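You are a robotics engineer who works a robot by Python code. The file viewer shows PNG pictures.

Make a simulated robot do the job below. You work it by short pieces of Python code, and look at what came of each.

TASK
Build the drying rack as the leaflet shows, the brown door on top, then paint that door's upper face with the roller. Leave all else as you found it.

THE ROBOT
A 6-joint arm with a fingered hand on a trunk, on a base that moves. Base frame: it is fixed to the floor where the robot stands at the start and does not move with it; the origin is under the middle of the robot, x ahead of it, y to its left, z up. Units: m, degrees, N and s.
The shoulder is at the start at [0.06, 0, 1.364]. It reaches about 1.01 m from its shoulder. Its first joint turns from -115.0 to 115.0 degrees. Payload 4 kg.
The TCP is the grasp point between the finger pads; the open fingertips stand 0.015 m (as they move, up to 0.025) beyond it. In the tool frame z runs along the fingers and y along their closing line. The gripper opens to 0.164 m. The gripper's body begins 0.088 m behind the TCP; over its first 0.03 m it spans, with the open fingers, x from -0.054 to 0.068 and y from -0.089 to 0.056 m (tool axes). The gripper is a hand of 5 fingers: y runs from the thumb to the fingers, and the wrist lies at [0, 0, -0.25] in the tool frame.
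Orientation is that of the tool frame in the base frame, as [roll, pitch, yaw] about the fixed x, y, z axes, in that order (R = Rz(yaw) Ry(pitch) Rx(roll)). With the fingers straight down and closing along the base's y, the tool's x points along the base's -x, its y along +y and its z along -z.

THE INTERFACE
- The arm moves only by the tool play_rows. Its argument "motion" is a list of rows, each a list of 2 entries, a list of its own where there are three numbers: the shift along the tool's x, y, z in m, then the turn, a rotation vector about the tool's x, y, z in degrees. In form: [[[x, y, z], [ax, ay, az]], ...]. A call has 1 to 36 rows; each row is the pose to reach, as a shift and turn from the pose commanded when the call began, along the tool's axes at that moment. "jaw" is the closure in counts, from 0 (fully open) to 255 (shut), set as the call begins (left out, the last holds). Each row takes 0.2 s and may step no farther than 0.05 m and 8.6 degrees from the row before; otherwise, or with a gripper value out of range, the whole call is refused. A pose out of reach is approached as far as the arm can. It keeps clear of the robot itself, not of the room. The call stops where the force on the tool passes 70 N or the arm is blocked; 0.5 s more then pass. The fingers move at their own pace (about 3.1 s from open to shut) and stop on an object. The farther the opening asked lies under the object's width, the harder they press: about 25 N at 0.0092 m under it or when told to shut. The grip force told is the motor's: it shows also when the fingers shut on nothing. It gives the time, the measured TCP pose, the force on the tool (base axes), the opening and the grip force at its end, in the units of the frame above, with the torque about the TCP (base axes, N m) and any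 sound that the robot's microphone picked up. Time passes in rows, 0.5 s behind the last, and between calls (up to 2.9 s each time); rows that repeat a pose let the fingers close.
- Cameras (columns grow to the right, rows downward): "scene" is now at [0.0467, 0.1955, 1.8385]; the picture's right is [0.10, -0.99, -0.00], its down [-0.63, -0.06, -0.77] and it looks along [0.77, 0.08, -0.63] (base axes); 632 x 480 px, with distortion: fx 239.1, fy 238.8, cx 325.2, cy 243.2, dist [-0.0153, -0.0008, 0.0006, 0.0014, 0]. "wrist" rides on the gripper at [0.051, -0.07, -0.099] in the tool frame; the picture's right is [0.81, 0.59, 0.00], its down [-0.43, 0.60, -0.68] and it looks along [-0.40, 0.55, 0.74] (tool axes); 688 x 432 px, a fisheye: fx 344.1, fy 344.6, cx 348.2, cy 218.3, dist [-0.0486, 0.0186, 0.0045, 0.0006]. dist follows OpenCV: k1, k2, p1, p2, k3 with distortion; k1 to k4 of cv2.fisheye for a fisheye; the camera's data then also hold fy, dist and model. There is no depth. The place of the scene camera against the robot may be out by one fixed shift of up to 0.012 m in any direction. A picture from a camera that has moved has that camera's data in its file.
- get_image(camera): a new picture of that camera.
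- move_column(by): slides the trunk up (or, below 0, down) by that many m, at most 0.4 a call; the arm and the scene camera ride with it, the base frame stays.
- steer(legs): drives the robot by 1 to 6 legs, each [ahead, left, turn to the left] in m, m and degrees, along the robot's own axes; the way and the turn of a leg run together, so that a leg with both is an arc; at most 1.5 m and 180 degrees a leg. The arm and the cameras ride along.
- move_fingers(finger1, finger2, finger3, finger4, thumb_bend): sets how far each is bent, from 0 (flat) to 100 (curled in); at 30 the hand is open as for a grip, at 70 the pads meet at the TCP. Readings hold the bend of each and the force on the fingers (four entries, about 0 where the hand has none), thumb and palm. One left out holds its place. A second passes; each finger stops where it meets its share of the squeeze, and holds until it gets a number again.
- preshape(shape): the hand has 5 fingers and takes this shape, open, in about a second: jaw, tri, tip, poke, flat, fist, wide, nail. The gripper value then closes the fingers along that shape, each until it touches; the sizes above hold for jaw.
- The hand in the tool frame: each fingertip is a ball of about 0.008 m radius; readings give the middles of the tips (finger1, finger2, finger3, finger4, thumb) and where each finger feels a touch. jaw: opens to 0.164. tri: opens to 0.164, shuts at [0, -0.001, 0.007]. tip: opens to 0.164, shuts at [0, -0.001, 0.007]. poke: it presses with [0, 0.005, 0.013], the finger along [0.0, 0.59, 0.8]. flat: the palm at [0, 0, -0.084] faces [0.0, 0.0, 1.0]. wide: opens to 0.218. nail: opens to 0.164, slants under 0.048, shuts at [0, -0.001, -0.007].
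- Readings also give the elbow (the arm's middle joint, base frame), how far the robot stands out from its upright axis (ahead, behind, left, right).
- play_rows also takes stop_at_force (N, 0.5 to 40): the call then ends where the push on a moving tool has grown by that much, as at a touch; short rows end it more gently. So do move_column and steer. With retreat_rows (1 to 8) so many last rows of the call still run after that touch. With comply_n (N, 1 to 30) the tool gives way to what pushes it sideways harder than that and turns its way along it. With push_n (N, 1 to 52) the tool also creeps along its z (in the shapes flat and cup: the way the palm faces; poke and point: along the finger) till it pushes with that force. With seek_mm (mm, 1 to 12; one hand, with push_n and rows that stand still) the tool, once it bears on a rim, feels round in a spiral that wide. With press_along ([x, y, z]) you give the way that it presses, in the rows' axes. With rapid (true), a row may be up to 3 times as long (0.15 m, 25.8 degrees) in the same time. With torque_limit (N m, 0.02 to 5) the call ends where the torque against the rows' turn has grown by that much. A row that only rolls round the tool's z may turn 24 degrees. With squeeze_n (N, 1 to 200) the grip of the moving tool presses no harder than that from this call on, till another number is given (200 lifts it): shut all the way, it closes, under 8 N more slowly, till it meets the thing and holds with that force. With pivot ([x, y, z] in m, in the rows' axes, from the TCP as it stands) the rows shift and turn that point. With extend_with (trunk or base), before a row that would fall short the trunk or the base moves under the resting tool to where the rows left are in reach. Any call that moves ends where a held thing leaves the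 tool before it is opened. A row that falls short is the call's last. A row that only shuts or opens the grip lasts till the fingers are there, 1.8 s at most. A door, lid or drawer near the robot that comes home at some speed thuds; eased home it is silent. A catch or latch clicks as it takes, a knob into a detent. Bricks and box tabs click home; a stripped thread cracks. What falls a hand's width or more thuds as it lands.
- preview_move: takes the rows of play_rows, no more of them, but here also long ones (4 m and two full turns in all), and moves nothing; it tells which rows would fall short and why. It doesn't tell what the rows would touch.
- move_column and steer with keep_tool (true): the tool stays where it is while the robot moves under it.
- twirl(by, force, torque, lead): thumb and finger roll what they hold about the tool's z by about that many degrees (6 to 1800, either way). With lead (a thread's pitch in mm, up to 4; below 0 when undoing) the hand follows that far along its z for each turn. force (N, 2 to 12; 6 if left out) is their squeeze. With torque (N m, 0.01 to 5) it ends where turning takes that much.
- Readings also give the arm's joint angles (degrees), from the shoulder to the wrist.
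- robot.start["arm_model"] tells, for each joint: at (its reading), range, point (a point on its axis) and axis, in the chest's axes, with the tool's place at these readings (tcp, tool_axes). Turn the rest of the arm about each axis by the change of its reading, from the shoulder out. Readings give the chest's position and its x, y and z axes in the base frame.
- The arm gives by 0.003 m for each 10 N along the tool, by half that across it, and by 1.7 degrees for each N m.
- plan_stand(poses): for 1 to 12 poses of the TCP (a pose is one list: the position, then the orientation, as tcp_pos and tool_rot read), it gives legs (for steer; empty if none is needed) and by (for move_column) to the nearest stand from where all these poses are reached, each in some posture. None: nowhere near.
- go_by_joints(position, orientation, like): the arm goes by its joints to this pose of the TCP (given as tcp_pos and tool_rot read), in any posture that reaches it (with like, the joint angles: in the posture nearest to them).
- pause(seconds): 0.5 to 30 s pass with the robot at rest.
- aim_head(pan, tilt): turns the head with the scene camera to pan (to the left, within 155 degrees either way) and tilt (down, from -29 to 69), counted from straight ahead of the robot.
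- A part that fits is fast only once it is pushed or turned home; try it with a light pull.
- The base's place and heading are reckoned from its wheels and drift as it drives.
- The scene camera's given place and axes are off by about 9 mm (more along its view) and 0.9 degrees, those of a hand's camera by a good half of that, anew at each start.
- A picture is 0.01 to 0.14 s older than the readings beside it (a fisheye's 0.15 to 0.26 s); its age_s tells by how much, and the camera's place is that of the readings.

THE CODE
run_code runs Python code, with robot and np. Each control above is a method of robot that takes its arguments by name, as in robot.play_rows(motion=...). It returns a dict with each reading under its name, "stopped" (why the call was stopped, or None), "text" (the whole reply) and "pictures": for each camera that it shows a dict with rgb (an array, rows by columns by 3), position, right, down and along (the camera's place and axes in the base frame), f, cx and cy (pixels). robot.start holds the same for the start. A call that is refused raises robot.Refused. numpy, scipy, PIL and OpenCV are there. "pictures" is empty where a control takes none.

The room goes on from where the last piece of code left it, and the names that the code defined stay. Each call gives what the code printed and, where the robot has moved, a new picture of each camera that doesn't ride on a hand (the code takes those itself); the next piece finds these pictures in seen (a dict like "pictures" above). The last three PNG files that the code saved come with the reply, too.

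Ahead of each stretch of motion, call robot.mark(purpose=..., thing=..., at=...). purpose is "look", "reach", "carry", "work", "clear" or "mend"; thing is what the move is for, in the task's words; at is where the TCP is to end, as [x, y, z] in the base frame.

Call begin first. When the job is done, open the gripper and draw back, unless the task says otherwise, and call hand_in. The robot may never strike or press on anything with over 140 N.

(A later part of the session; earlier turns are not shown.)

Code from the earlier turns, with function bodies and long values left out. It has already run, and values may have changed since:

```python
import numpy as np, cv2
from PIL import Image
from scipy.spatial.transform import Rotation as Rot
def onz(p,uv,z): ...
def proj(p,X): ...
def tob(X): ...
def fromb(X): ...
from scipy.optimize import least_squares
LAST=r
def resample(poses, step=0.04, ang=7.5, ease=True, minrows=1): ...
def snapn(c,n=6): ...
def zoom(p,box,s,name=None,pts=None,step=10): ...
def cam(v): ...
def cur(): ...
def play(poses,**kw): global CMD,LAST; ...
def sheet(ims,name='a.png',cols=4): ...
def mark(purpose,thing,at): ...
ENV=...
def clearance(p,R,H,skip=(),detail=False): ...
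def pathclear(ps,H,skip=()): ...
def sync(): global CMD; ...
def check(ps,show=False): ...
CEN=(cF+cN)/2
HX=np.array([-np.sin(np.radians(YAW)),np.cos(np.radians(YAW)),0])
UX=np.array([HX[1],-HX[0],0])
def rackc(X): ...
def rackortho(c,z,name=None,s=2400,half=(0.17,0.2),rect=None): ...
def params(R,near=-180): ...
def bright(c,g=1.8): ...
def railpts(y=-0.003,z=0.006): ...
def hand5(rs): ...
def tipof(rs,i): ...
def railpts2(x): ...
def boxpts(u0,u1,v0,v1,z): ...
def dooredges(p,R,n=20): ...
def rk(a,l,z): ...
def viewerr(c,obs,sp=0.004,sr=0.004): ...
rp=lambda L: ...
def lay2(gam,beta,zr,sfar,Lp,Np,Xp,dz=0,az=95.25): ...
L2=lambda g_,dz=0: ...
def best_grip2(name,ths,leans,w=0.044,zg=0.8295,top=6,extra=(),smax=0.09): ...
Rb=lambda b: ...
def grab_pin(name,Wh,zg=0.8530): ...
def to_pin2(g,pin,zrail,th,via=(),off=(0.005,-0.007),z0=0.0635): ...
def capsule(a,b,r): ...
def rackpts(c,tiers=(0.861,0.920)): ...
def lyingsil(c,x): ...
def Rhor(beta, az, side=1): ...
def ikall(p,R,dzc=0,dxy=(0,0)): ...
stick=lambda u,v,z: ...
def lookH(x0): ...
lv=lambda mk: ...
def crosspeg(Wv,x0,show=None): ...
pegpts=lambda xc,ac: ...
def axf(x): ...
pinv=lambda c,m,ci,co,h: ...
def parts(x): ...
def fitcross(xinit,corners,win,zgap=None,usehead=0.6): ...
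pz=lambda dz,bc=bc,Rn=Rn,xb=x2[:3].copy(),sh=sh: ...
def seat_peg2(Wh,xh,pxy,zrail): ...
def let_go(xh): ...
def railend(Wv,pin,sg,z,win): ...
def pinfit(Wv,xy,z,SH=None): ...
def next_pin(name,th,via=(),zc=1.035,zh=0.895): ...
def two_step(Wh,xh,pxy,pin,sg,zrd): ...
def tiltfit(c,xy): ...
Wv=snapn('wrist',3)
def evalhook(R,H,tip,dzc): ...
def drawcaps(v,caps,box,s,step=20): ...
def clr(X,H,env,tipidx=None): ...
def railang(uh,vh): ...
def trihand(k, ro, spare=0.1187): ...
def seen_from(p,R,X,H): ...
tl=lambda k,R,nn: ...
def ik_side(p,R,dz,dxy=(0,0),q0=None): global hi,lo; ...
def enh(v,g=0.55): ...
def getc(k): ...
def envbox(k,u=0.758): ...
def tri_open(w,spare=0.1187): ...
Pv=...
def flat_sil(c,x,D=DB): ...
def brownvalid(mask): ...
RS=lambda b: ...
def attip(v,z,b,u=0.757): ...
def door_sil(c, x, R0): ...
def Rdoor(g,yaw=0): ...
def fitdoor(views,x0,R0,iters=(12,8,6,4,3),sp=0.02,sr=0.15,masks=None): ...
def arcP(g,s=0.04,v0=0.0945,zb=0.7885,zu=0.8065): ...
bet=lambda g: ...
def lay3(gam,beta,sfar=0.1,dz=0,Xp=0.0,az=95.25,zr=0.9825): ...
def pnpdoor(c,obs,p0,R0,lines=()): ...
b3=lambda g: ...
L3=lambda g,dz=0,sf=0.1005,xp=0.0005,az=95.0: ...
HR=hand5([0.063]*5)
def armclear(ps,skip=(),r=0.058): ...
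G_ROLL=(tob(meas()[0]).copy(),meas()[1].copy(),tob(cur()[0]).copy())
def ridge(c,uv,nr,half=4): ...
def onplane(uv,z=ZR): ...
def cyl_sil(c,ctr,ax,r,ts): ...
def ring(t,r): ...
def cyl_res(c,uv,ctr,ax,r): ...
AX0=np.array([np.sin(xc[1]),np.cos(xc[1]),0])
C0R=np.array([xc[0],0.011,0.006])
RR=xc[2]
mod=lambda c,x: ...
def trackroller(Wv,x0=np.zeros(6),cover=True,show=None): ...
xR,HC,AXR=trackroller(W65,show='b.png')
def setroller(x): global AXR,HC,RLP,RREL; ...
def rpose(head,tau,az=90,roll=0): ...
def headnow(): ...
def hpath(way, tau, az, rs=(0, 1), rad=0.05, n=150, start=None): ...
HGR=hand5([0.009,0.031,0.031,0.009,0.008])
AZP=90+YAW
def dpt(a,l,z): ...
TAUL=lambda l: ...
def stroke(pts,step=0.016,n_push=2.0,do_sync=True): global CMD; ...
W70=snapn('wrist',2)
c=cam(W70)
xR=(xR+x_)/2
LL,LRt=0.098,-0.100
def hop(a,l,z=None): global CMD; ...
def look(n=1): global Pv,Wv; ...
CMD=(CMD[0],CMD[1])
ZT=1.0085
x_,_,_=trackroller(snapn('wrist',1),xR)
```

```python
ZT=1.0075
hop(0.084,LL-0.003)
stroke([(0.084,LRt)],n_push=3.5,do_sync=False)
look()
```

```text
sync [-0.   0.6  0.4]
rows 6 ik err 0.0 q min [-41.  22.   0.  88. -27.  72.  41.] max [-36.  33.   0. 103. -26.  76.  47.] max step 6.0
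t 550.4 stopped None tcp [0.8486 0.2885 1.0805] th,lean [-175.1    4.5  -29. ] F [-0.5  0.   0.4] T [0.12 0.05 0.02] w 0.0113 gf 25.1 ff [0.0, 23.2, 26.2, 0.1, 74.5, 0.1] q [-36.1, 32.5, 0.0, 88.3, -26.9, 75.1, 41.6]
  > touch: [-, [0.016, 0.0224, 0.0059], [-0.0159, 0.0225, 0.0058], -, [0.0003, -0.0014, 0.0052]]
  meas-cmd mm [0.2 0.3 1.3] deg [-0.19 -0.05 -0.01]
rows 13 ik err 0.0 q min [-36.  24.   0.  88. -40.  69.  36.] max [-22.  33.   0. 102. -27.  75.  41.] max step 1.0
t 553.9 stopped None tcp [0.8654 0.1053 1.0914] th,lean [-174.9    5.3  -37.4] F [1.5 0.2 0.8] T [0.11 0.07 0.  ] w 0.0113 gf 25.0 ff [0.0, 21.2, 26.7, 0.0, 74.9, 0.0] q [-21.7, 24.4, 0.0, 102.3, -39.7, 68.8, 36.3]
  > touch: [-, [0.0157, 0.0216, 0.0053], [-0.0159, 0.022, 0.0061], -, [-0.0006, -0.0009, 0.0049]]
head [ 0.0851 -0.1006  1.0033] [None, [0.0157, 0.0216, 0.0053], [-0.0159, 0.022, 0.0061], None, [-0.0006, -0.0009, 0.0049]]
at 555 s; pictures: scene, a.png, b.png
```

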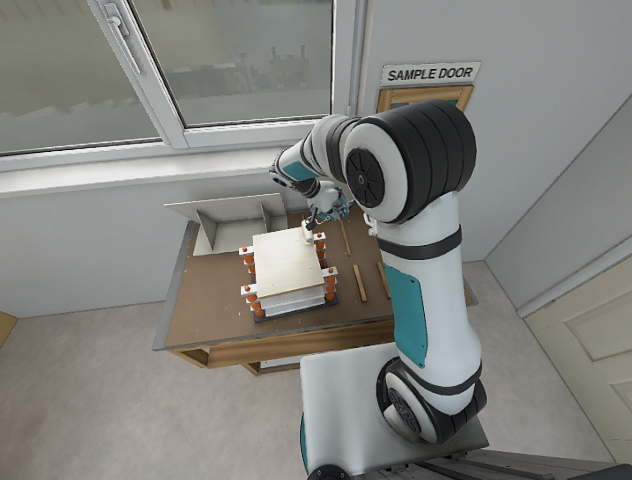

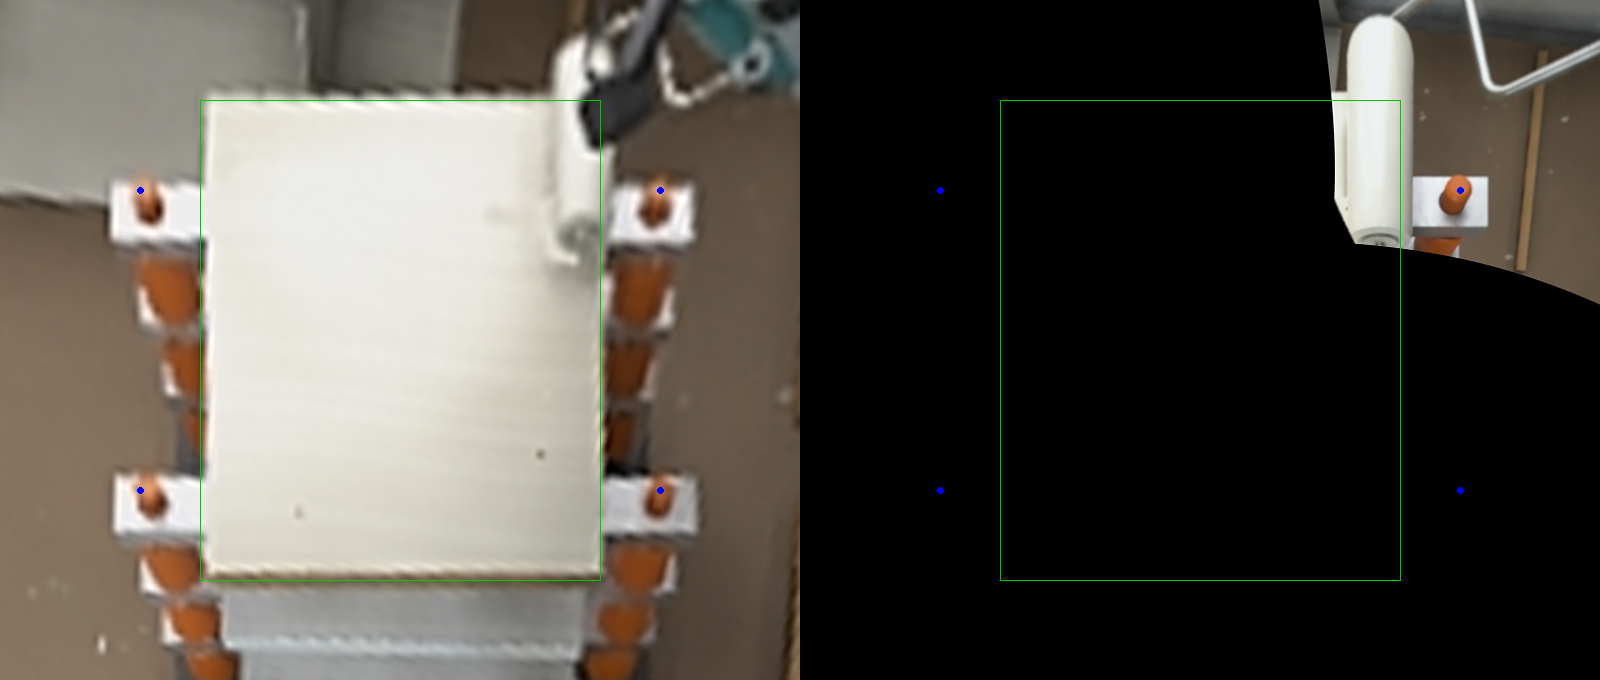

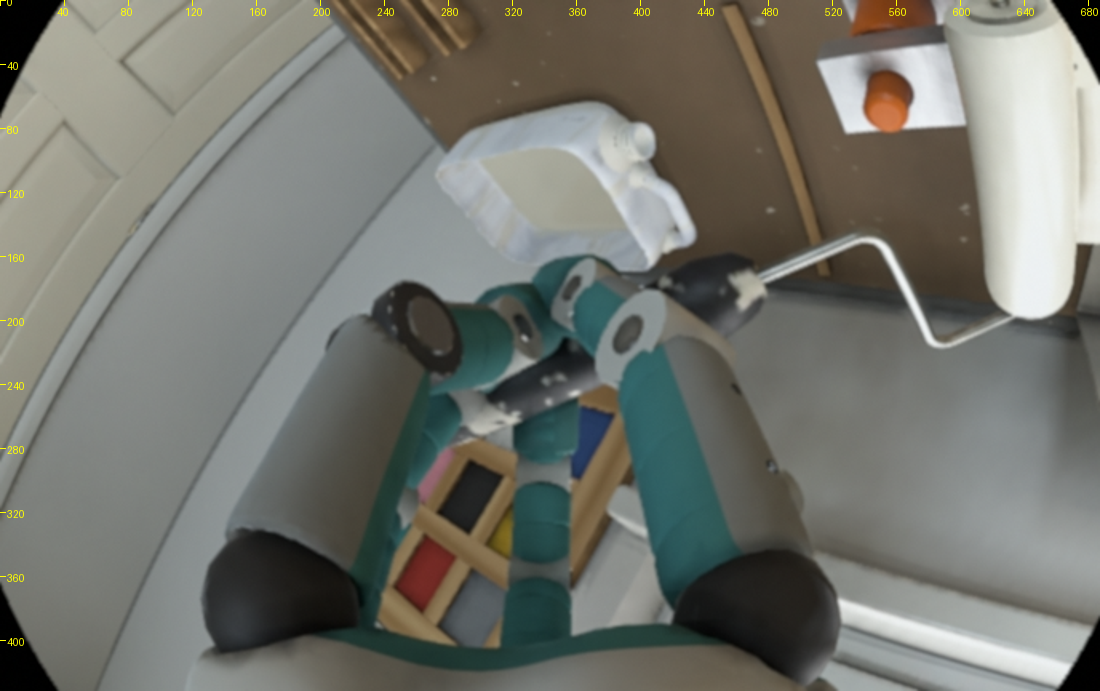

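```python
print(list(ENV.keys()))
print({k:v for k,v in LAST.items() if k not in ('pictures','text')})
Wv=snapn('wrist',3);Pv=snapn('scene',6)
zoom(Wv,(0,0,688,432),1.6,'b.png',step=40)
zoom(Pv,(0,0,632,480),1.8,'a.png',step=40)
```

```text
['bench', 'wall', 'sill', 'window', 'wallR', 'leaf', 'leafbase', 'tray', 'trayhandle', 'spout', 'onpFL', 'onpFR', 'onpNR', 'onpNL', 'railF1', 'railN1', 'door1', 'slat1', 'slat2', 'slat3', 'slat4', 't2FR', 't2NR', 't2FL', 't2NL', 'railF2', 'railN2', 'door2', 't3NR', 'plate', 't3FR', 't3FL', 't3NL', 'railN3', 'board', 'bat1', 'bat2', 'railF3', 'door3']
{'stopped': None, 't': 553.9, 'tcp_pos': [0.842, -0.2222, 1.0914], 'tool_rot': [177.7, 37.7, 72.9], 'force': [1.5, -0.4, 0.8], 'ft_torque': [0.13, 0.02, 0.0], 'grip_width': 0.0113, 'grip_force': 25.0, 'shape': 'jaw', 'bend': [69.0, 59.0, 59.0, 69.0, 73.0], 'finger forces': [0.0, 21.2, 26.7, 0.0, 74.9, 0.0], 'fingertips': [[0.0089, -0.0018, 0.0076], [0.0168, 0.0255, 0.0072], [-0.0166, 0.026, 0.0075], [-0.009, -0.0025, 0.0064], [-0.0002, -0.0022, 0.0034]], 'touch': [None, [0.0157, 0.0216, 0.0053], [-0.0159, 0.022, 0.0061], None, [-0.0006, -0.0009, 0.0049]], 'joint angles': [-21.7, 24.4, 0.0, 102.3, -39.7, 68.8, 36.3], 'elbow': [0.5267, -0.0737, 1.4986], "joints allow a turn about the tool's z of": [130.0, -200.0], 'trunk travel left (down, up)': [-0.724, 0.266], 'robot x, y, heading': [0.2863, -0.0483, -22.1], 'stands out': [0.638, 0.35, 0.316, 0.308], 'chest position': [0.2928, -0.05, 1.1948], 'chest axes': [[0.9284, -0.3715, -0.0013], [0.3715, 0.9284, -0.0013], [0.0017, 0.0007, 1.0]], 'head pan, tilt': [-8.0, 52.0]}
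at 555 s; pictures: b.png, a.png
```

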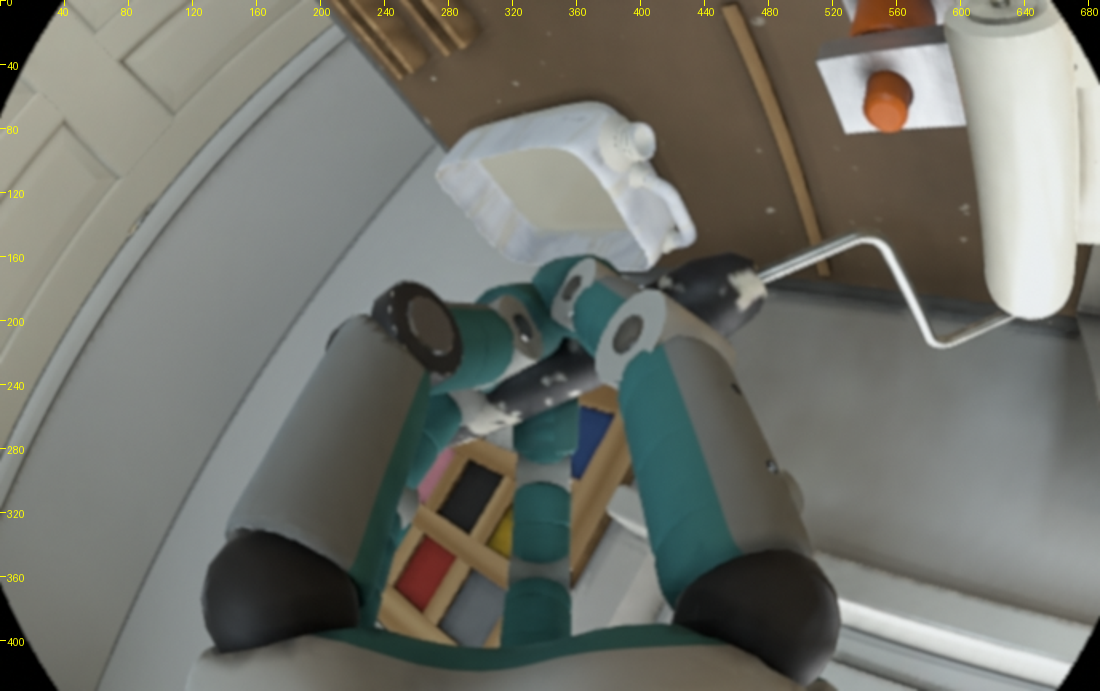

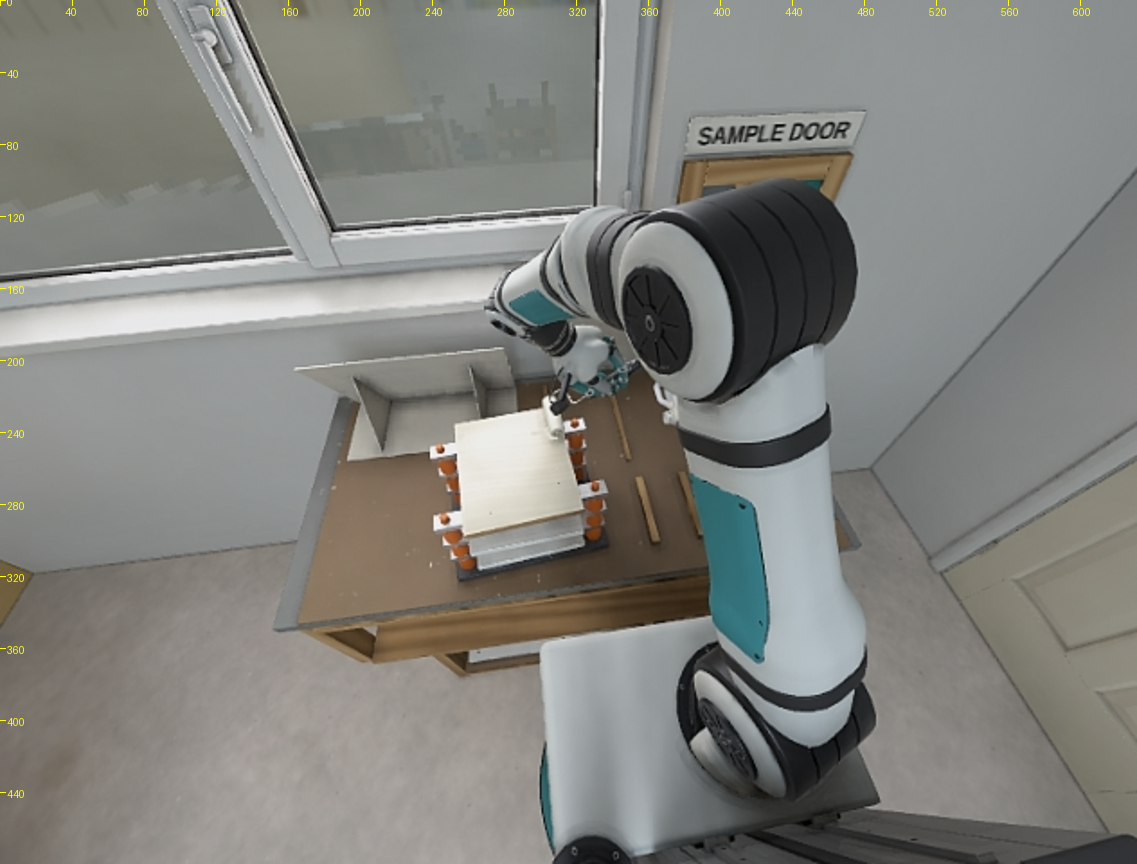

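```python
x0=xR.copy();x0[4]+=np.radians(4)
for pit in (0,2,4,6):
    x0=xR.copy();x0[4]+=np.radians(pit)
    try: r=trackroller(Wv,x0,show='c%d.png'%pit)
    except Exception as e: print(e)
rackortho(cam(Pv),1.001,'a.png',s=2400)
```

```text
roller shift mm [-0.2  1.3  0.2] turn (roll,pitch,yaw) [-2.1  2.   1.1] 12 24 head [0.1348 0.0148 0.0015] axis [ 0.015  0.999 -0.038]
roller shift mm [0.3 1.7 0.6] turn (roll,pitch,yaw) [-3.2  3.   1.8] 24 32 head [ 0.1352  0.0168 -0.0007] axis [ 0.001  0.998 -0.057]
roller shift mm [-0.   1.9 -0.4] turn (roll,pitch,yaw) [2.5 5.4 1.5] 36 21 head [ 0.1345  0.0167 -0.007 ] axis [0.012 0.999 0.041]
roller shift mm [-0.   2.  -0.2] turn (roll,pitch,yaw) [2.6 5.5 1.5] 36 21 head [ 0.1345  0.0167 -0.007 ] axis [0.012 0.999 0.043]
at 555 s; pictures: c4.png, c6.png, a.png
```

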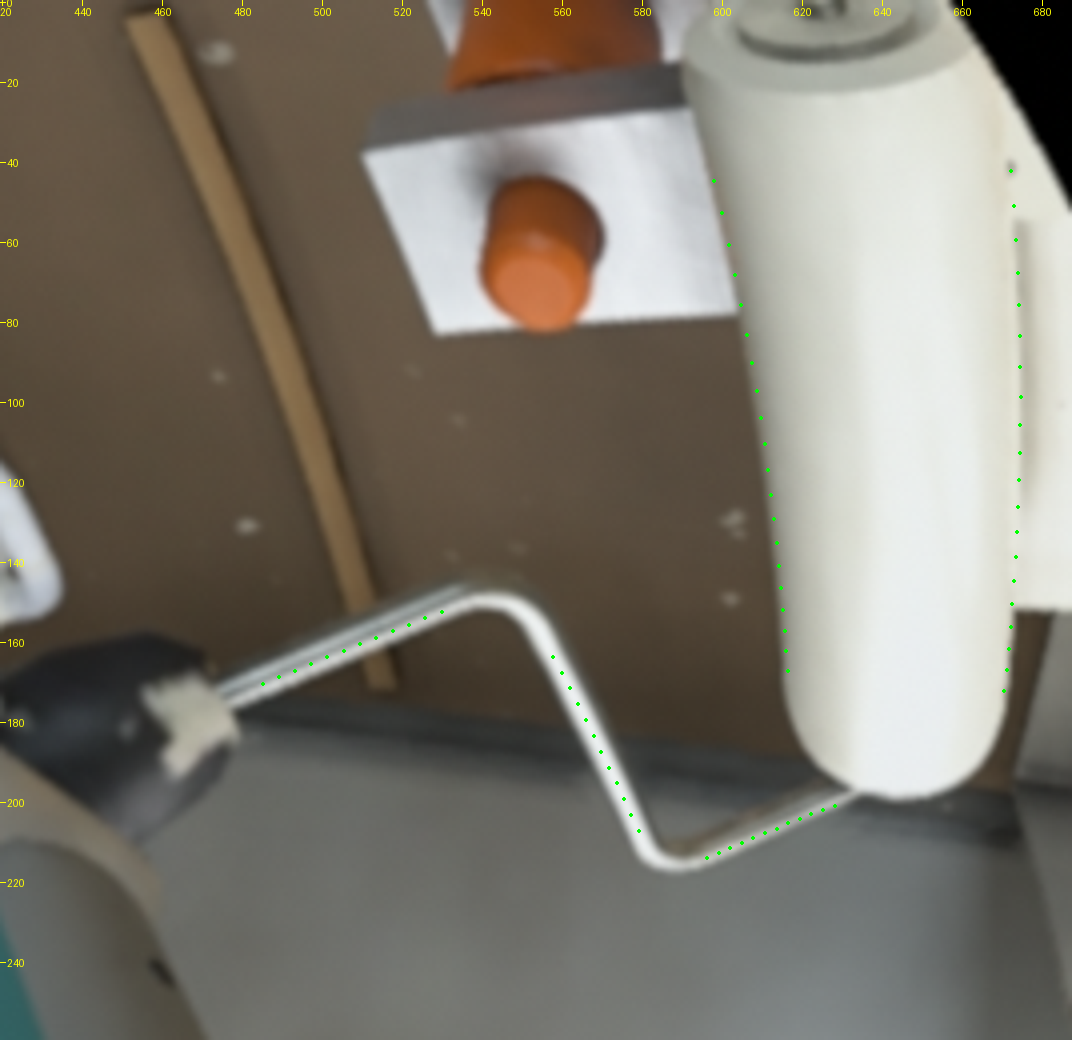

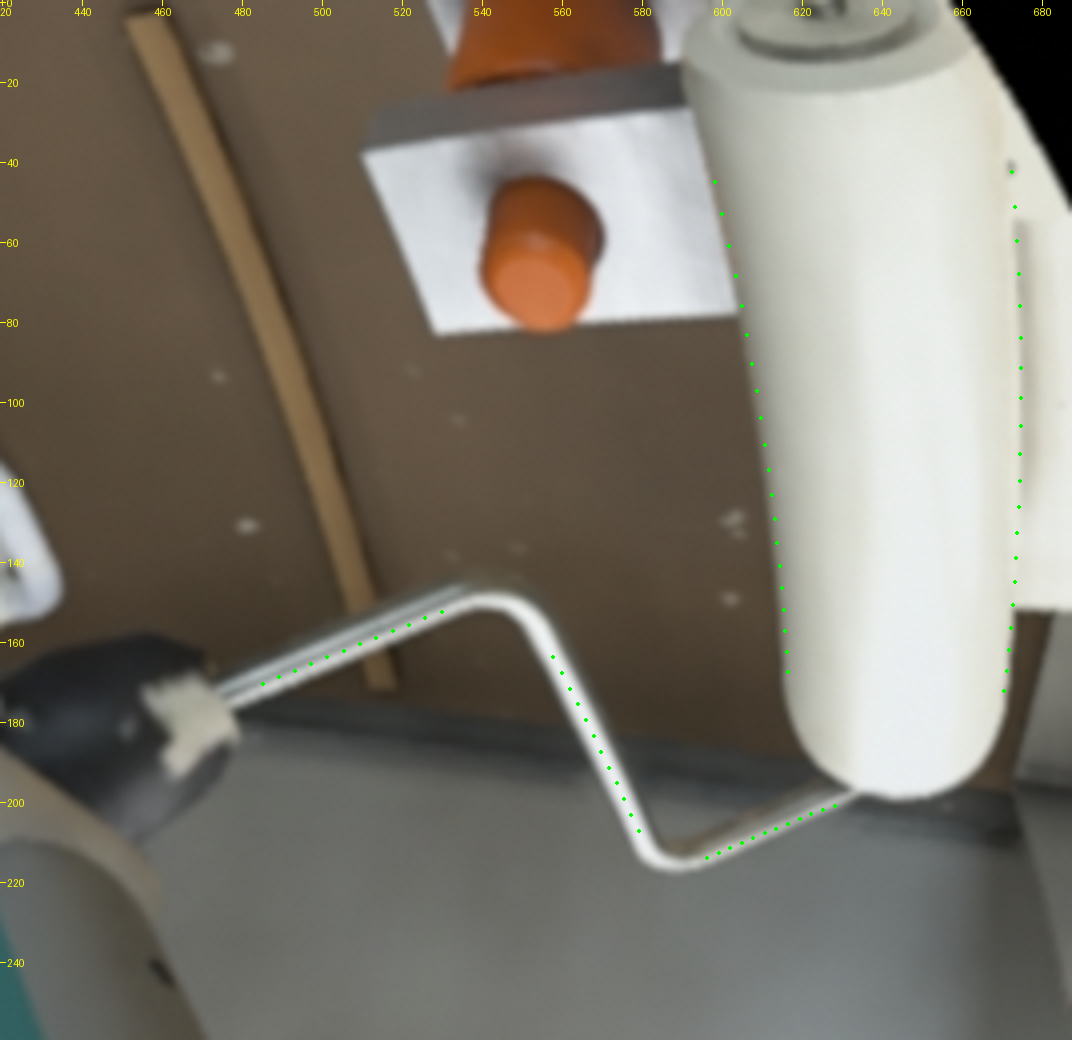

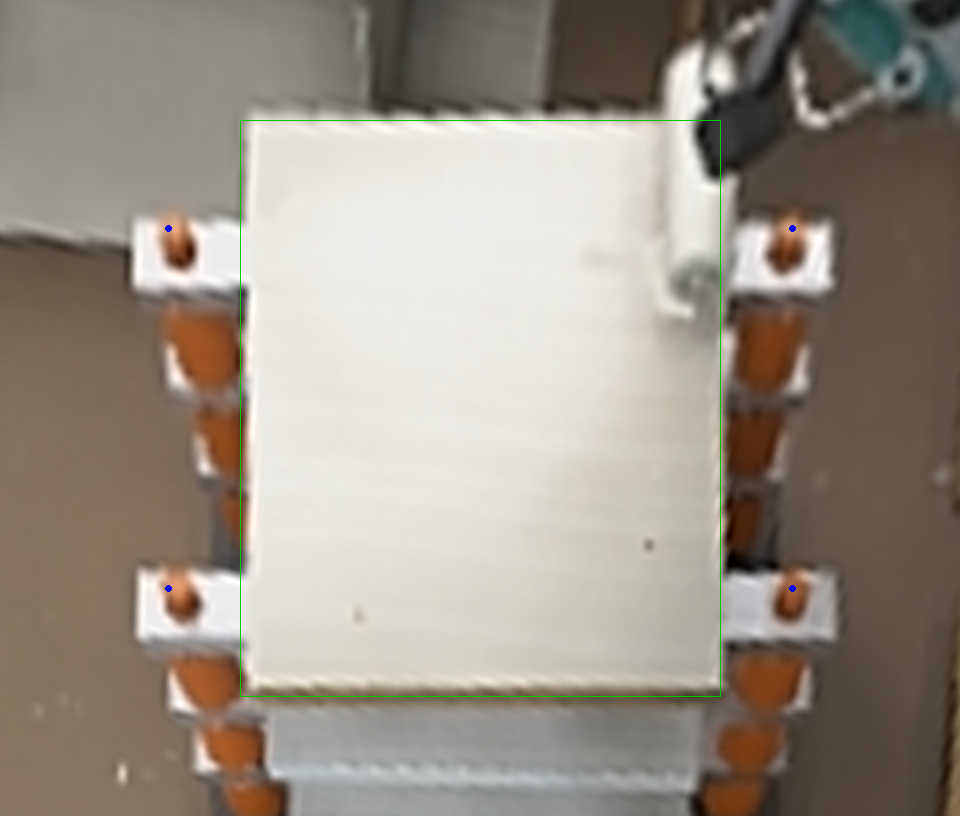

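```python
x0=xR.copy();x0[4]+=np.radians(6)
xR,_,_=trackroller(Wv,x0);setroller(xR);ALL=np.r_[HGR,RLP]
sync()
print('head',rackc(fromb(headnow())),headnow(),'RR',RR)
p,R=cur();X=tob(R@RREL[:,0]);print('tau',np.degrees(np.arcsin(-X[2])),'az',np.degrees(np.arctan2(X[1],X[0])),'axis',tob(R@AXR))
pG=fromb(G_ROLL[0]);RGm=G_ROLL[1]
print('orig head',tob(pG+RGm@C0R),'axis',tob(RGm@AX0),'grip',tob(pG+RGm@np.array([0,0.011,0.0066])))
HPL=np.array([0.893,0.695,0.788+RR])
pP,RP=rpose(HPL,-2.0,90);print('place TCP',tob(pP),tob(RP[:,2]),tob(RP[:,0]))
Xw=tob(ALL[:,:3]@RP.T+pP)
for k in np.unique(ALL[:,4]): m=ALL[:,4]==k;print(k,(Xw[m,2]-ALL[m,3]).min().round(4))
Xw=tob(HR[:,:3]@RP.T+pP)
for k in np.unique(HR[:,4]): m=HR[:,4]==k;print('open',k,(Xw[m,2]-HR[m,3]).min().round(4))
print(clearance(pP,RP,ALL,('bench',),True),clearance(pP,RP,HR,('bench',),True))
```

```text
roller shift mm [-0.   2.  -0.2] turn (roll,pitch,yaw) [2.6 5.5 1.5] 36 21 head [ 0.1345  0.0167 -0.007 ] axis [0.012 0.999 0.043]
sync [-0.   1.4  0.2]
head [ 0.0858 -0.0924  1.0153] [0.8734 0.2174 1.0153] RR 0.014259198202818867
tau 31.937317737373284 az 95.11304091256062 axis [ 0.9965  0.0835 -0.0091]
orig head [0.8943 0.6957 0.803 ] axis [ 0.9991  0.0429 -0.0015] grip [0.8954 0.5605 0.8015]
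place TCP [0.875  0.5605 0.8033] [ 0.0426 -0.066  -0.9969] [ 0.0117  0.9978 -0.0655]
0.0 0.7879
1.0 0.7884
2.0 0.7908
3.0 0.789
4.0 0.7882
5.0 0.8823
6.0 0.8874
7.0 0.9079
8.0 0.9906
10.0 0.788
11.0 0.7964
12.0 0.7853
open 0.0 0.7833
open 1.0 0.7879
open 2.0 0.7927
open 3.0 0.7912
open 4.0 0.7854
open 5.0 0.8823
open 6.0 0.8874
open 7.0 0.9079
open 8.0 0.9906
[('plate', 0.0355, 12), ('railF1', 0.0471, 3), ('leafbase', 0.0508, 11), ('railF2', 0.0532, 5)] [('plate', 0.0269, 3), ('railF1', 0.0271, 3), ('onpFL', 0.0343, 3), ('t2FL', 0.035, 3)]
at 555 s; pictures: scene
```

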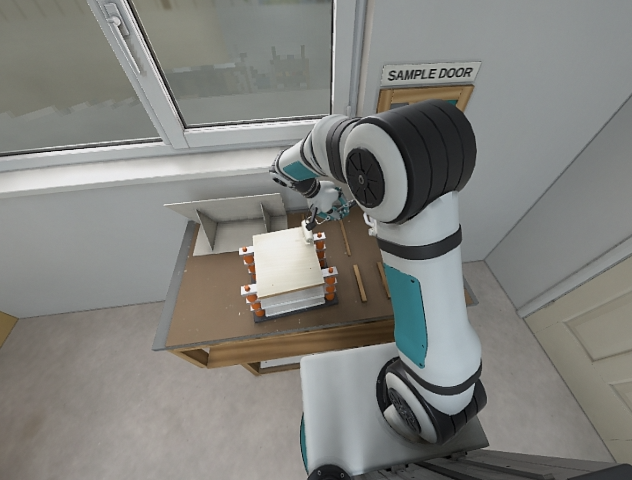

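```python
h0=tob(cur()[0]+cur()[1]@HC);print(h0)
up=hpath([h0+[0.0,0.002,0.03],[0.878,0.235,1.075]],26,94,rs=(0.3,1),rad=0.03)
ps1=resample(up,step=0.025,ang=5);check(ps1);pathclear(ps1[1:],ALL)
st=ps1[-1]
mid=hpath([[0.88,0.30,1.09],[0.885,0.60,1.10]],6,90,rs=(0,1),rad=0.08,start=st)
ps2=resample(mid,step=0.04,ang=6);check(ps1+ps2);pathclear(ps2,ALL);armclear(ps2);print(tob(ps2[-1][0]))
dn=hpath([[0.89,0.715,1.09],[0.893,0.715,0.90],[0.894,0.697,0.815]],0,88,rs=(0,0.6),rad=0.07,start=ps2[-1])
ps3=resample(dn,step=0.035,ang=6);check(ps1+ps2+ps3,show=True);pathclear(ps3,ALL,('bench',));armclear(ps3)
```

```text
[0.8733 0.2187 1.0154]
rows 4 ik err 0.0 q min [-22.  20.   0.  99. -40.  69.  30.] max [-20.  25.   0. 102. -33.  71.  36.] max step 3.0
clearance 0 [('door3', 0.0392, 10), ('t3FR', 0.0534, 10), ('railF3', 0.0564, 10), ('door2', 0.1002, 10)]
rows 15 ik err 6.3 q min [-42.  20.   0.  61. -40.  69.  30.] max [-20.  44.   0. 102. -10.  81.  44.] max step 6.0
clearance 0 [('door3', 0.0694, 10), ('railF3', 0.0864, 10), ('t3FR', 0.096, 10), ('leaf', 0.1178, 11)]
forearm clearance (0.2352, 'door3', 0)
[0.867  0.467  1.1198]
rows 28 ik err 21.4 q min [-47.  20.   0.  35. -40.  66.  30.] max [-20.  80.   0. 102.  -6.  81.  51.] max step 6.0
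[[-22.  25.   0. 102. -40.  69.  36.]
 [-22.  24.   0. 101. -39.  70.  35.]
 [-21.  22.   0. 100. -37.  71.  33.]
 [-20.  21.   0.  99. -34.  71.  30.]
 [-20.  20.   0.  99. -33.  71.  30.]
 [-22.  21.   0.  97. -32.  73.  30.]
 [-25.  22.   0.  94. -29.  75.  32.]
 [-27.  24.   0.  90. -27.  76.  33.]
 [-30.  26.   0.  87. -24.  77.  35.]
 [-32.  29.   0.  84. -21.  78.  36.]
 [-34.  31.   0.  80. -18.  78.  38.]
 [-36.  34.   0.  76. -16.  79.  39.]
 [-38.  37.   0.  71. -14.  79.  41.]
 [-40.  40.   0.  66. -12.  81.  42.]
 [-41.  43.   0.  62. -11.  81.  44.]
 [-42.  44.   0.  61. -10.  81.  44.]
 [-43.  45.   0.  58. -10.  81.  45.]
 [-45.  48.   0.  54.  -9.  81.  47.]
 [-46.  52.   0.  49.  -9.  81.  48.]
 [-47.  56.   0.  44.  -8.  81.  49.]
 [-47.  61.   0.  40.  -7.  81.  50.]
 [-47.  65.   0.  36.  -6.  81.  50.]
 [-47.  69.   0.  35.  -6.  80.  50.]
 [-47.  70.   0.  36.  -6.  76.  51.]
 [-47.  73.   0.  36.  -6.  74.  51.]
 [-47.  75.   0.  37.  -6.  71.  51.]
 [-46.  77.   0.  37.  -6.  69.  51.]
 [-46.  79.   0.  37.  -6.  67.  51.]
 [-46.  80.   0.  37.  -6.  66.  51.]]
clearance 12 [('plate', 0.0381, 12), ('railF1', 0.0519, 3), ('leafbase', 0.0546, 11), ('railF2', 0.057, 3)]
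forearm clearance (0.0855, 't3FL', 13)
at 555 s; pictures: none, as the robot has not moved
```

```python
from scipy.interpolate import PchipInterpolator
def kpath(keys,start,n=200):
    # keys: (u,v,z,tau,az,roll) of the roller head; start: same form
    K=np.array([start]+list(keys),float);s=np.r_[0,np.cumsum(np.linalg.norm(np.diff(K[:,:3],axis=0),axis=1))]
    f=PchipInterpolator(s,K);return [rpose(k[:3],k[3],k[4],k[5]) for k in f(np.linspace(0,s[-1],n))]
K1=(0.878,0.235,1.075,26,94,0)
for rl in (10,-10):
    print(rl,tob(rpose(np.array([0.88,0.5,1.09]),0,90,rl)[1][:,2]))
for rl in (-8,-12):
  for t2 in (0,-5):
    K2=(0.885,0.62,1.10,t2,90,rl)
    ps2=resample(kpath([(0.88,0.33,1.092,17,93,rl*0.5),K2],K1),step=0.04,ang=6)
    ps3=resample(kpath([(0.889,0.70,1.07,t2-1,89,rl),(0.893,0.715,0.98,t2-1,88,rl*0.7),(0.893,0.708,0.88,-1,88,rl*0.2),(0.894,0.697,0.815,0,88,0)],K2),step=0.035,ang=6)
    print(rl,t2,tob(ps2[-1][0]));check(ps1+ps2+ps3);pathclear(ps2+ps3,ALL,('bench',));armclear(ps2+ps3)
```

```text
10 [-0.1307 -0.1007 -0.9863]
-10 [ 0.2145 -0.1007 -0.9715]
-8 0 [0.8664 0.4856 1.1032]
rows 27 ik err 0.0 q min [-48.  20.   0.  37. -40.  65.  30.] max [-20.  80.   0. 102.  -6.  73.  54.] max step 7.0
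clearance 22 [('plate', 0.0381, 12), ('railF1', 0.0519, 3), ('leafbase', 0.0546, 11), ('railF2', 0.057, 3)]
forearm clearance (0.0855, 't3FL', 23)
-8 -5 [0.868  0.4856 1.0916]
rows 26 ik err 0.0 q min [-47.  20.   0.  37. -40.  61.  30.] max [-20.  80.   0. 102.  -6.  71.  52.] max step 6.0
clearance 21 [('plate', 0.0381, 12), ('railF1', 0.0519, 3), ('leafbase', 0.0546, 11), ('railF2', 0.057, 3)]
forearm clearance (0.0855, 't3FL', 22)
-12 0 [0.8662 0.4856 1.1019]
rows 27 ik err 0.0 q min [-49.  19.   0.  37. -40.  62.  30.] max [-20.  80.   0. 102.  -6.  71.  57.] max step 6.0
clearance 22 [('plate', 0.0381, 12), ('railF1', 0.0519, 3), ('leafbase', 0.0546, 11), ('railF2', 0.057, 3)]
forearm clearance (0.0855, 't3FL', 23)
-12 -5 [0.8687 0.4856 1.0904]
rows 26 ik err 0.0 q min [-48.  19.   0.  37. -40.  57.  30.] max [-20.  80.   0. 102.  -6.  71.  55.] max step 7.0
clearance 21 [('plate', 0.0381, 12), ('railF1', 0.0519, 3), ('leafbase', 0.0546, 11), ('railF2', 0.057, 3)]
forearm clearance (0.0855, 't3FL', 22)
at 555 s; pictures: none, as the robot has not moved
```

```python
mark('carry','roller back to its place',tob(ps1[-1][0]))
play(ps1)
Wv=snapn('wrist',3);Pv=snapn('scene',8)
rackortho(cam(Pv),1.001,'a.png',s=2400);zoom(Wv,(0,0,688,432),1.6,'b.png',step=40)
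xn,_,_=trackroller(Wv,xR)
```

```text
t 556.0 stopped None tcp [0.8675 0.1151 1.139 ] th,lean [-176.2    4.9  -31.8] F [-0.2  0.5 -1.7] T [-0.04  0.01 -0.04] w 0.0113 gf 24.9 ff [0.0, 23.3, 25.9, 0.1, 75.0, 0.0] q [-20.5, 19.8, 0.0, 99.3, -33.4, 71.3, 30.2]
  > touch: [-, [0.0151, 0.0224, 0.0054], [-0.0149, 0.0227, 0.0064], -, [0.0003, -0.001, 0.0052]]
  meas-cmd mm [-0.8 -0.7 -0.1] deg [-0.23 -0.22 -0.14]
roller shift mm [ 0.1  2.1 -0.5] turn (roll,pitch,yaw) [2.3 3.  1.5] 36 35 head [ 0.135   0.0168 -0.0015] axis [0.01  0.999 0.039]
at 556 s; pictures: scene, a.png, b.png
```

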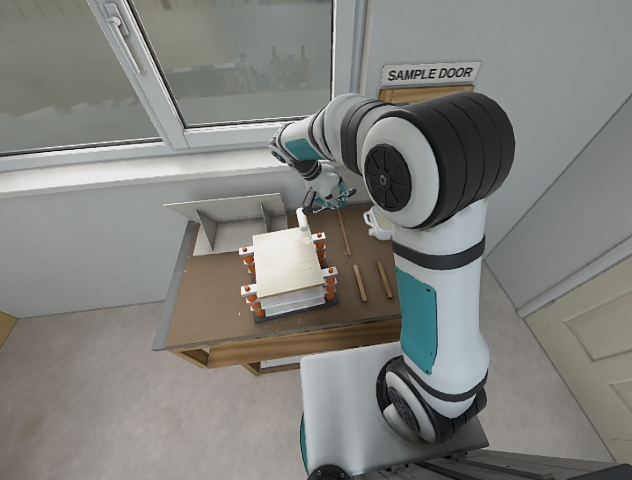

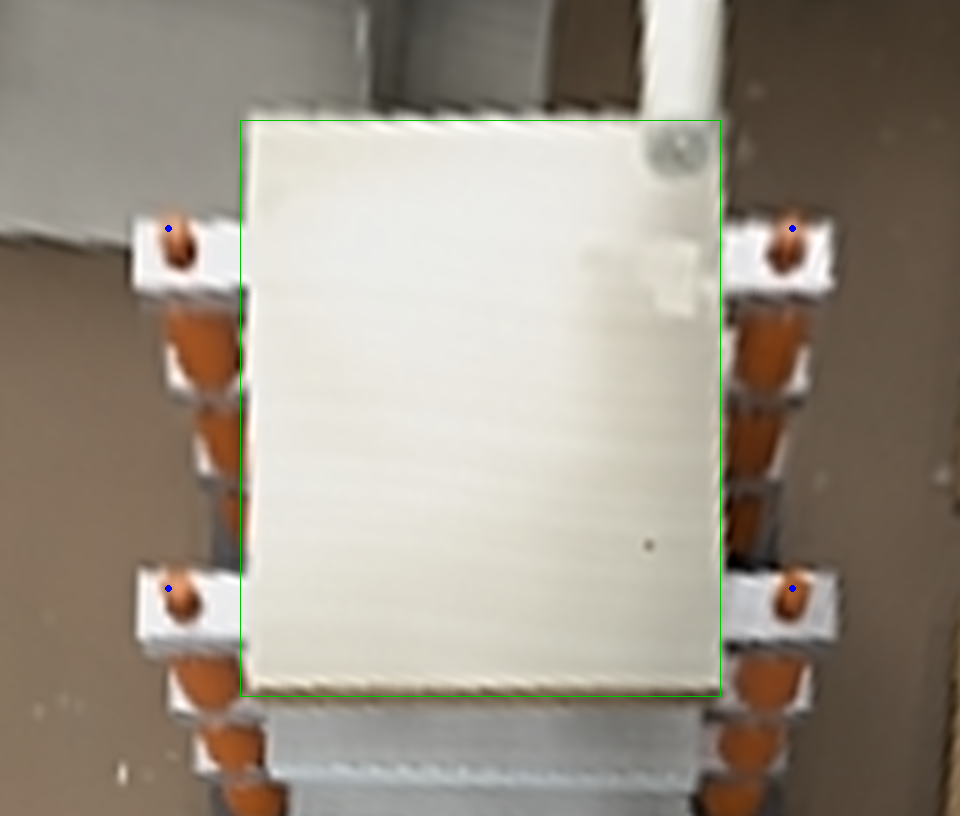

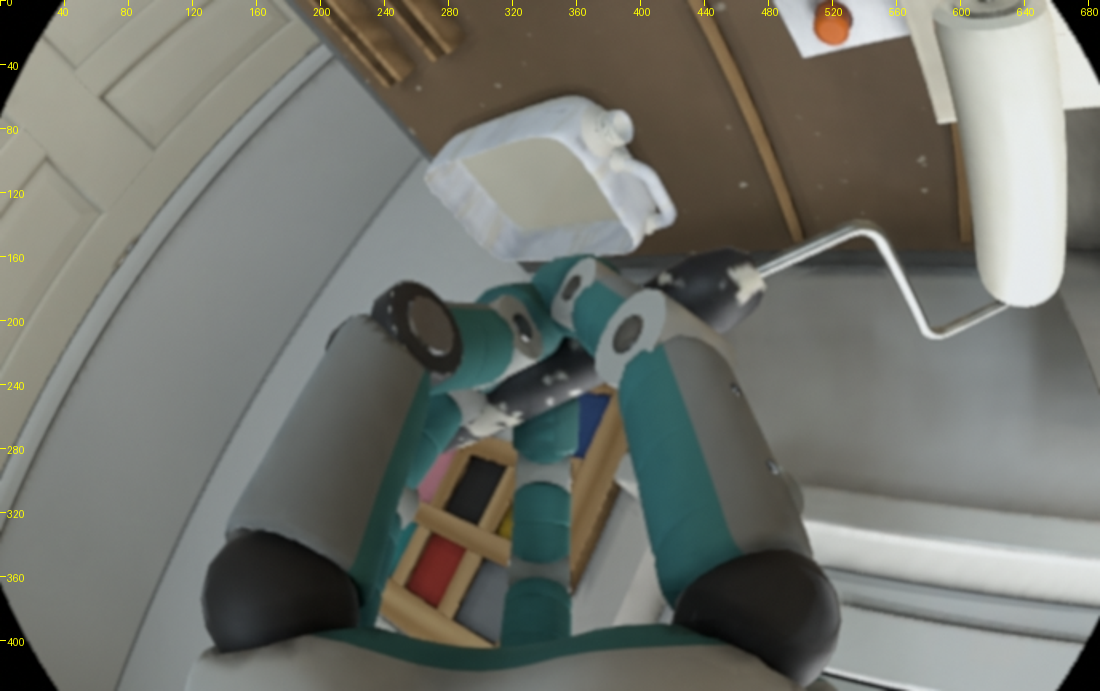

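```python
xR=xn;setroller(xR);ALL=np.r_[HGR,RLP]
def headkey():
    p,R=cur();h=tob(p+R@HC);X=tob(R@RREL[:,0]);tau=np.degrees(np.arcsin(-X[2]));az=np.degrees(np.arctan2(X[1],X[0]))
    rl=least_squares(lambda r:Rot.from_matrix(rpose(h,tau,az,r[0])[1]@R.T).as_rotvec(),[0.]).x[0]
    return (*h,tau,az,rl)
K1=headkey();print(np.round(K1,3))
K2=(0.885,0.60,1.10,2,90,-8)
ps2=resample(kpath([(0.88,0.33,1.092,19,93,-4),K2],K1),step=0.04,ang=6)
assert check(ps2)<1;assert pathclear(ps2,ALL)>0.04;armclear(ps2)
mark('carry','roller back to its place',tob(ps2[-1][0]))
play(ps2)
Wv=snapn('wrist',4);Pv=snapn('scene',8)
sheet([rackortho(cam(Pv),1.001,s=2000),rackortho(cam(Wv),0.9995,s=2000)],'a.png',2);zoom(Wv,(0,0,688,432),1.8,'b.png',step=40)
```

```text
[ 0.878  0.233  1.07  28.468 93.894 -0.243]
rows 11 ik err 0.0 q min [-42.  19.   0.  74. -33.  65.  30.] max [-20.  36.   0.  99. -12.  71.  47.] max step 4.0
clearance 0 [('door3', 0.0656, 10), ('railF3', 0.0826, 10), ('t3FR', 0.0932, 10), ('leaf', 0.1174, 11)]
forearm clearance (0.2974, 'door3', 0)
t 558.7 stopped None tcp [0.8659 0.4664 1.1071] th,lean [-180.8   10.2   -5.9] F [ 0.1  0.  -0.8] T [-0.06  0.01  0.02] w 0.0113 gf 25.2 ff [0.0, 22.2, 25.5, 0.0, 73.9, 0.0] q [-42.4, 36.4, 0.0, 73.8, -12.1, 66.4, 47.4]
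  > touch: [-, [0.0156, 0.0221, 0.0052], [-0.0155, 0.0218, 0.0062], -, [-0.0006, -0.0007, 0.0067]]
  meas-cmd mm [ 0.1  0.9 -0.5] deg [-0.54  0.02 -0.06]
at 559 s; pictures: scene, a.png, b.png
```

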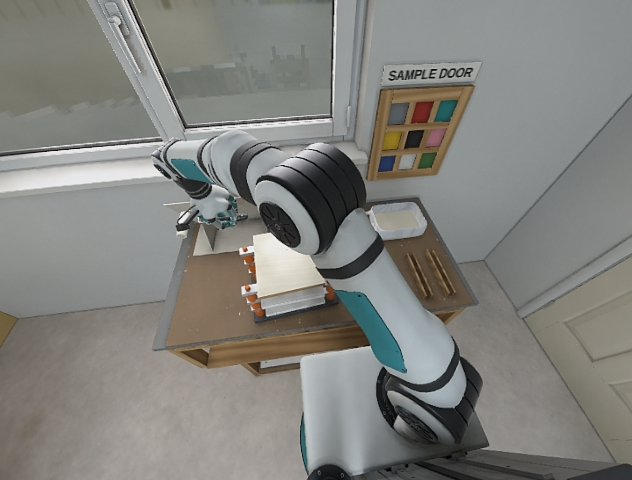

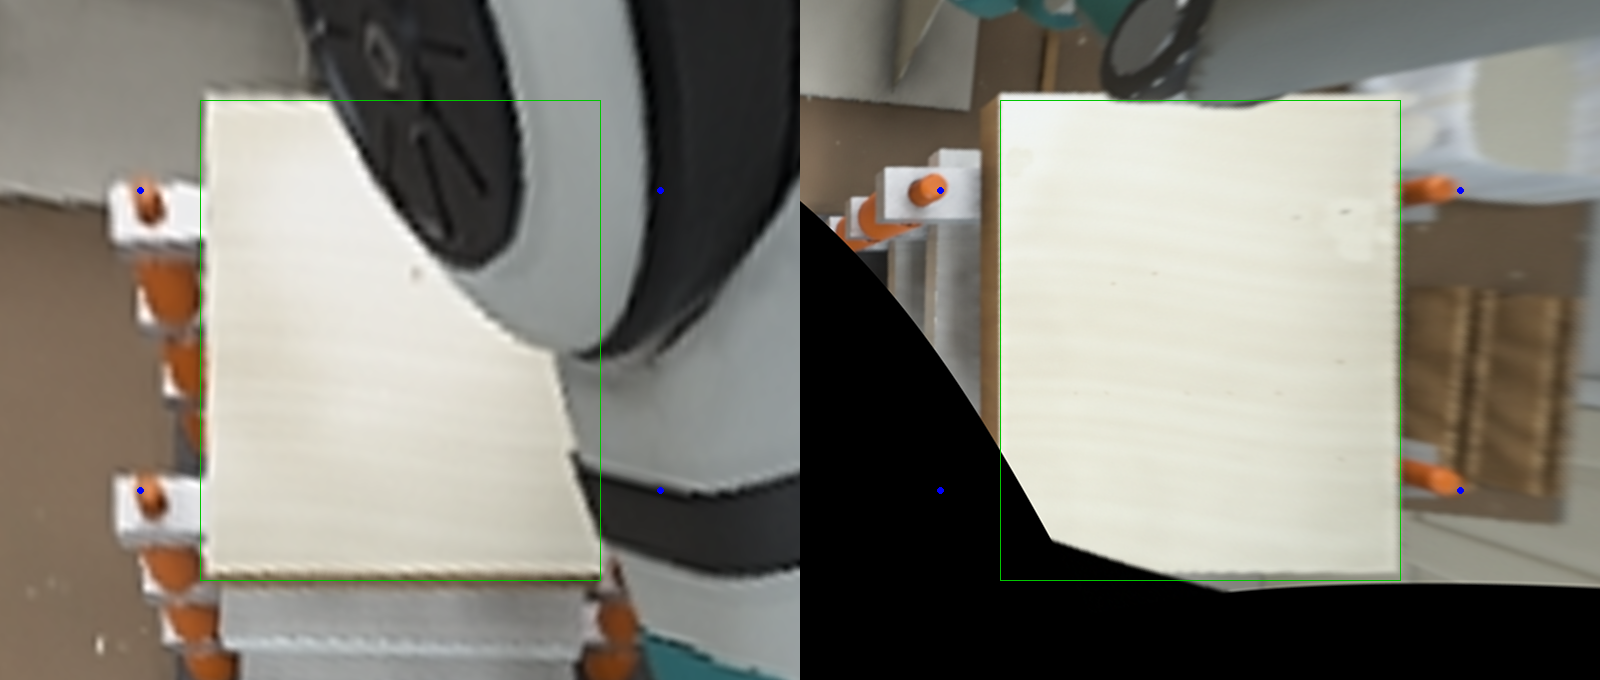

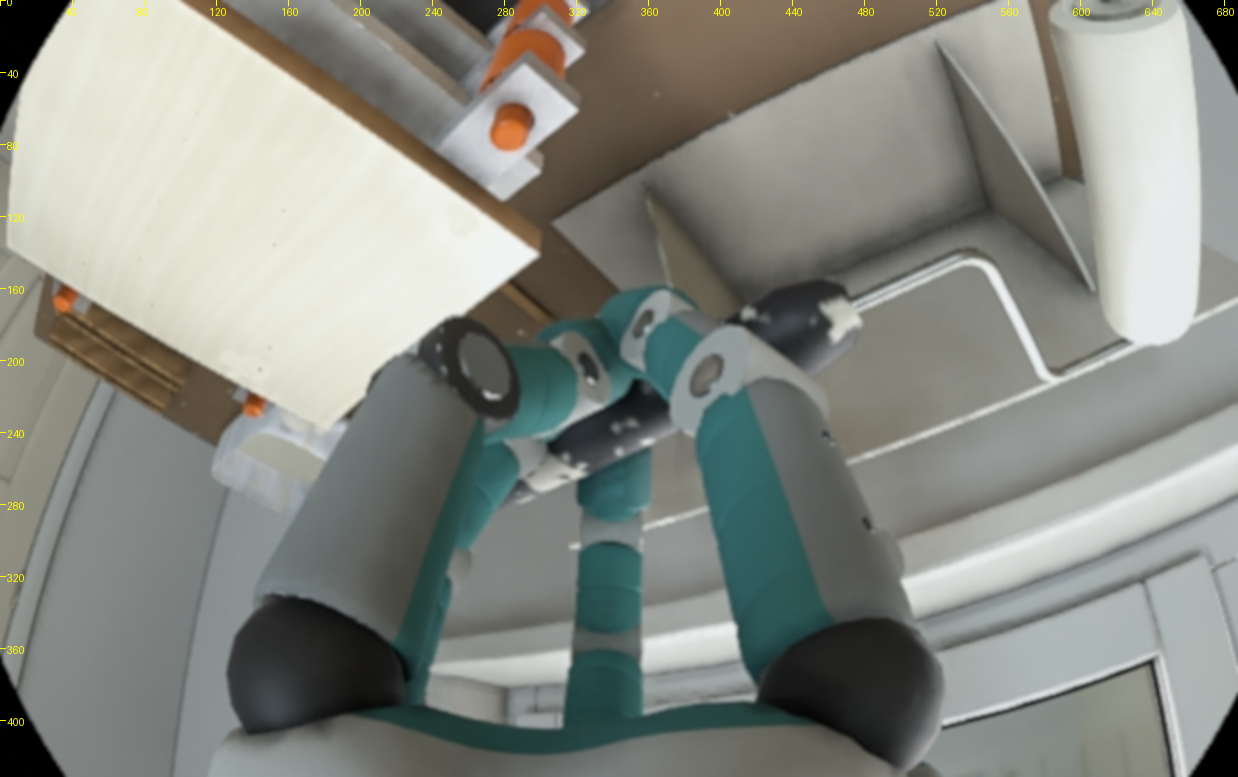

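```python
Wv=snapn('wrist',8)
c=cam(Wv)
s=3000;half=(0.125,0.105);H=int(2*half[0]*s);Wd=int(2*half[1]*s)
ll,aa=np.meshgrid(half[1]-(np.arange(Wd)+.5)/s,half[0]-(np.arange(H)+.5)/s)
X=fromb(np.r_[CEN,0.9995]+(aa.reshape(-1,1)+0.002)*UX+ll.reshape(-1,1)*HX);uv=proj(c,X).astype(np.float32)
o=cv2.remap(Wv['f32'],uv[:,0].reshape(H,Wd),uv[:,1].reshape(H,Wd),cv2.INTER_CUBIC)
e=np.clip((o-200)/(245-200)*255,0,255).astype(np.uint8)
rb=np.clip((o[...,0]-o[...,2])/25*255,0,255).astype(np.uint8)
sheet([Image.fromarray(e),Image.fromarray(np.dstack([rb]*3))],'a.png',2)
for i in range(8):
    print(' '.join('%3d/%4.1f'%(m.mean(),(m[...,0]-m[...,2]).mean()) for m in [o[15+i*90+20:15+i*90+70,15+int(j*85.7)+20:15+int(j*85.7)+66] for j in range(7)]))
xn,_,_=trackroller(Wv,xR)
```

```text
251/-0.0 247/ 6.8 247/ 7.2 242/12.2 237/15.8 232/17.1 224/16.2
248/ 6.4 246/ 9.6 246/ 8.9 244/11.6 241/13.0 233/15.3 226/16.5
244/11.4 243/13.0 243/13.5 243/12.8 240/13.4 232/15.8 229/15.7
238/17.5 239/16.9 239/16.8 240/15.4 238/15.3 230/16.6 218/18.4
237/18.7 239/17.6 238/16.8 237/15.9 234/16.6 227/17.2 217/18.8
239/17.3 240/16.1 239/15.4 238/14.8 235/14.7 227/15.6 218/16.8
179/11.9 240/15.2 236/16.0 236/14.8 232/14.7 224/15.5 212/16.3
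  0/-0.0 154/ 9.9 234/15.1 234/13.8 229/13.1 221/13.3 212/14.5
roller shift mm [ 0.1  2.2 -0.4] turn (roll,pitch,yaw) [1.6 3.  1.5] 36 40 head [ 0.135   0.0167 -0.0015] axis [0.01  1.    0.027]
at 559 s; pictures: a.png
```

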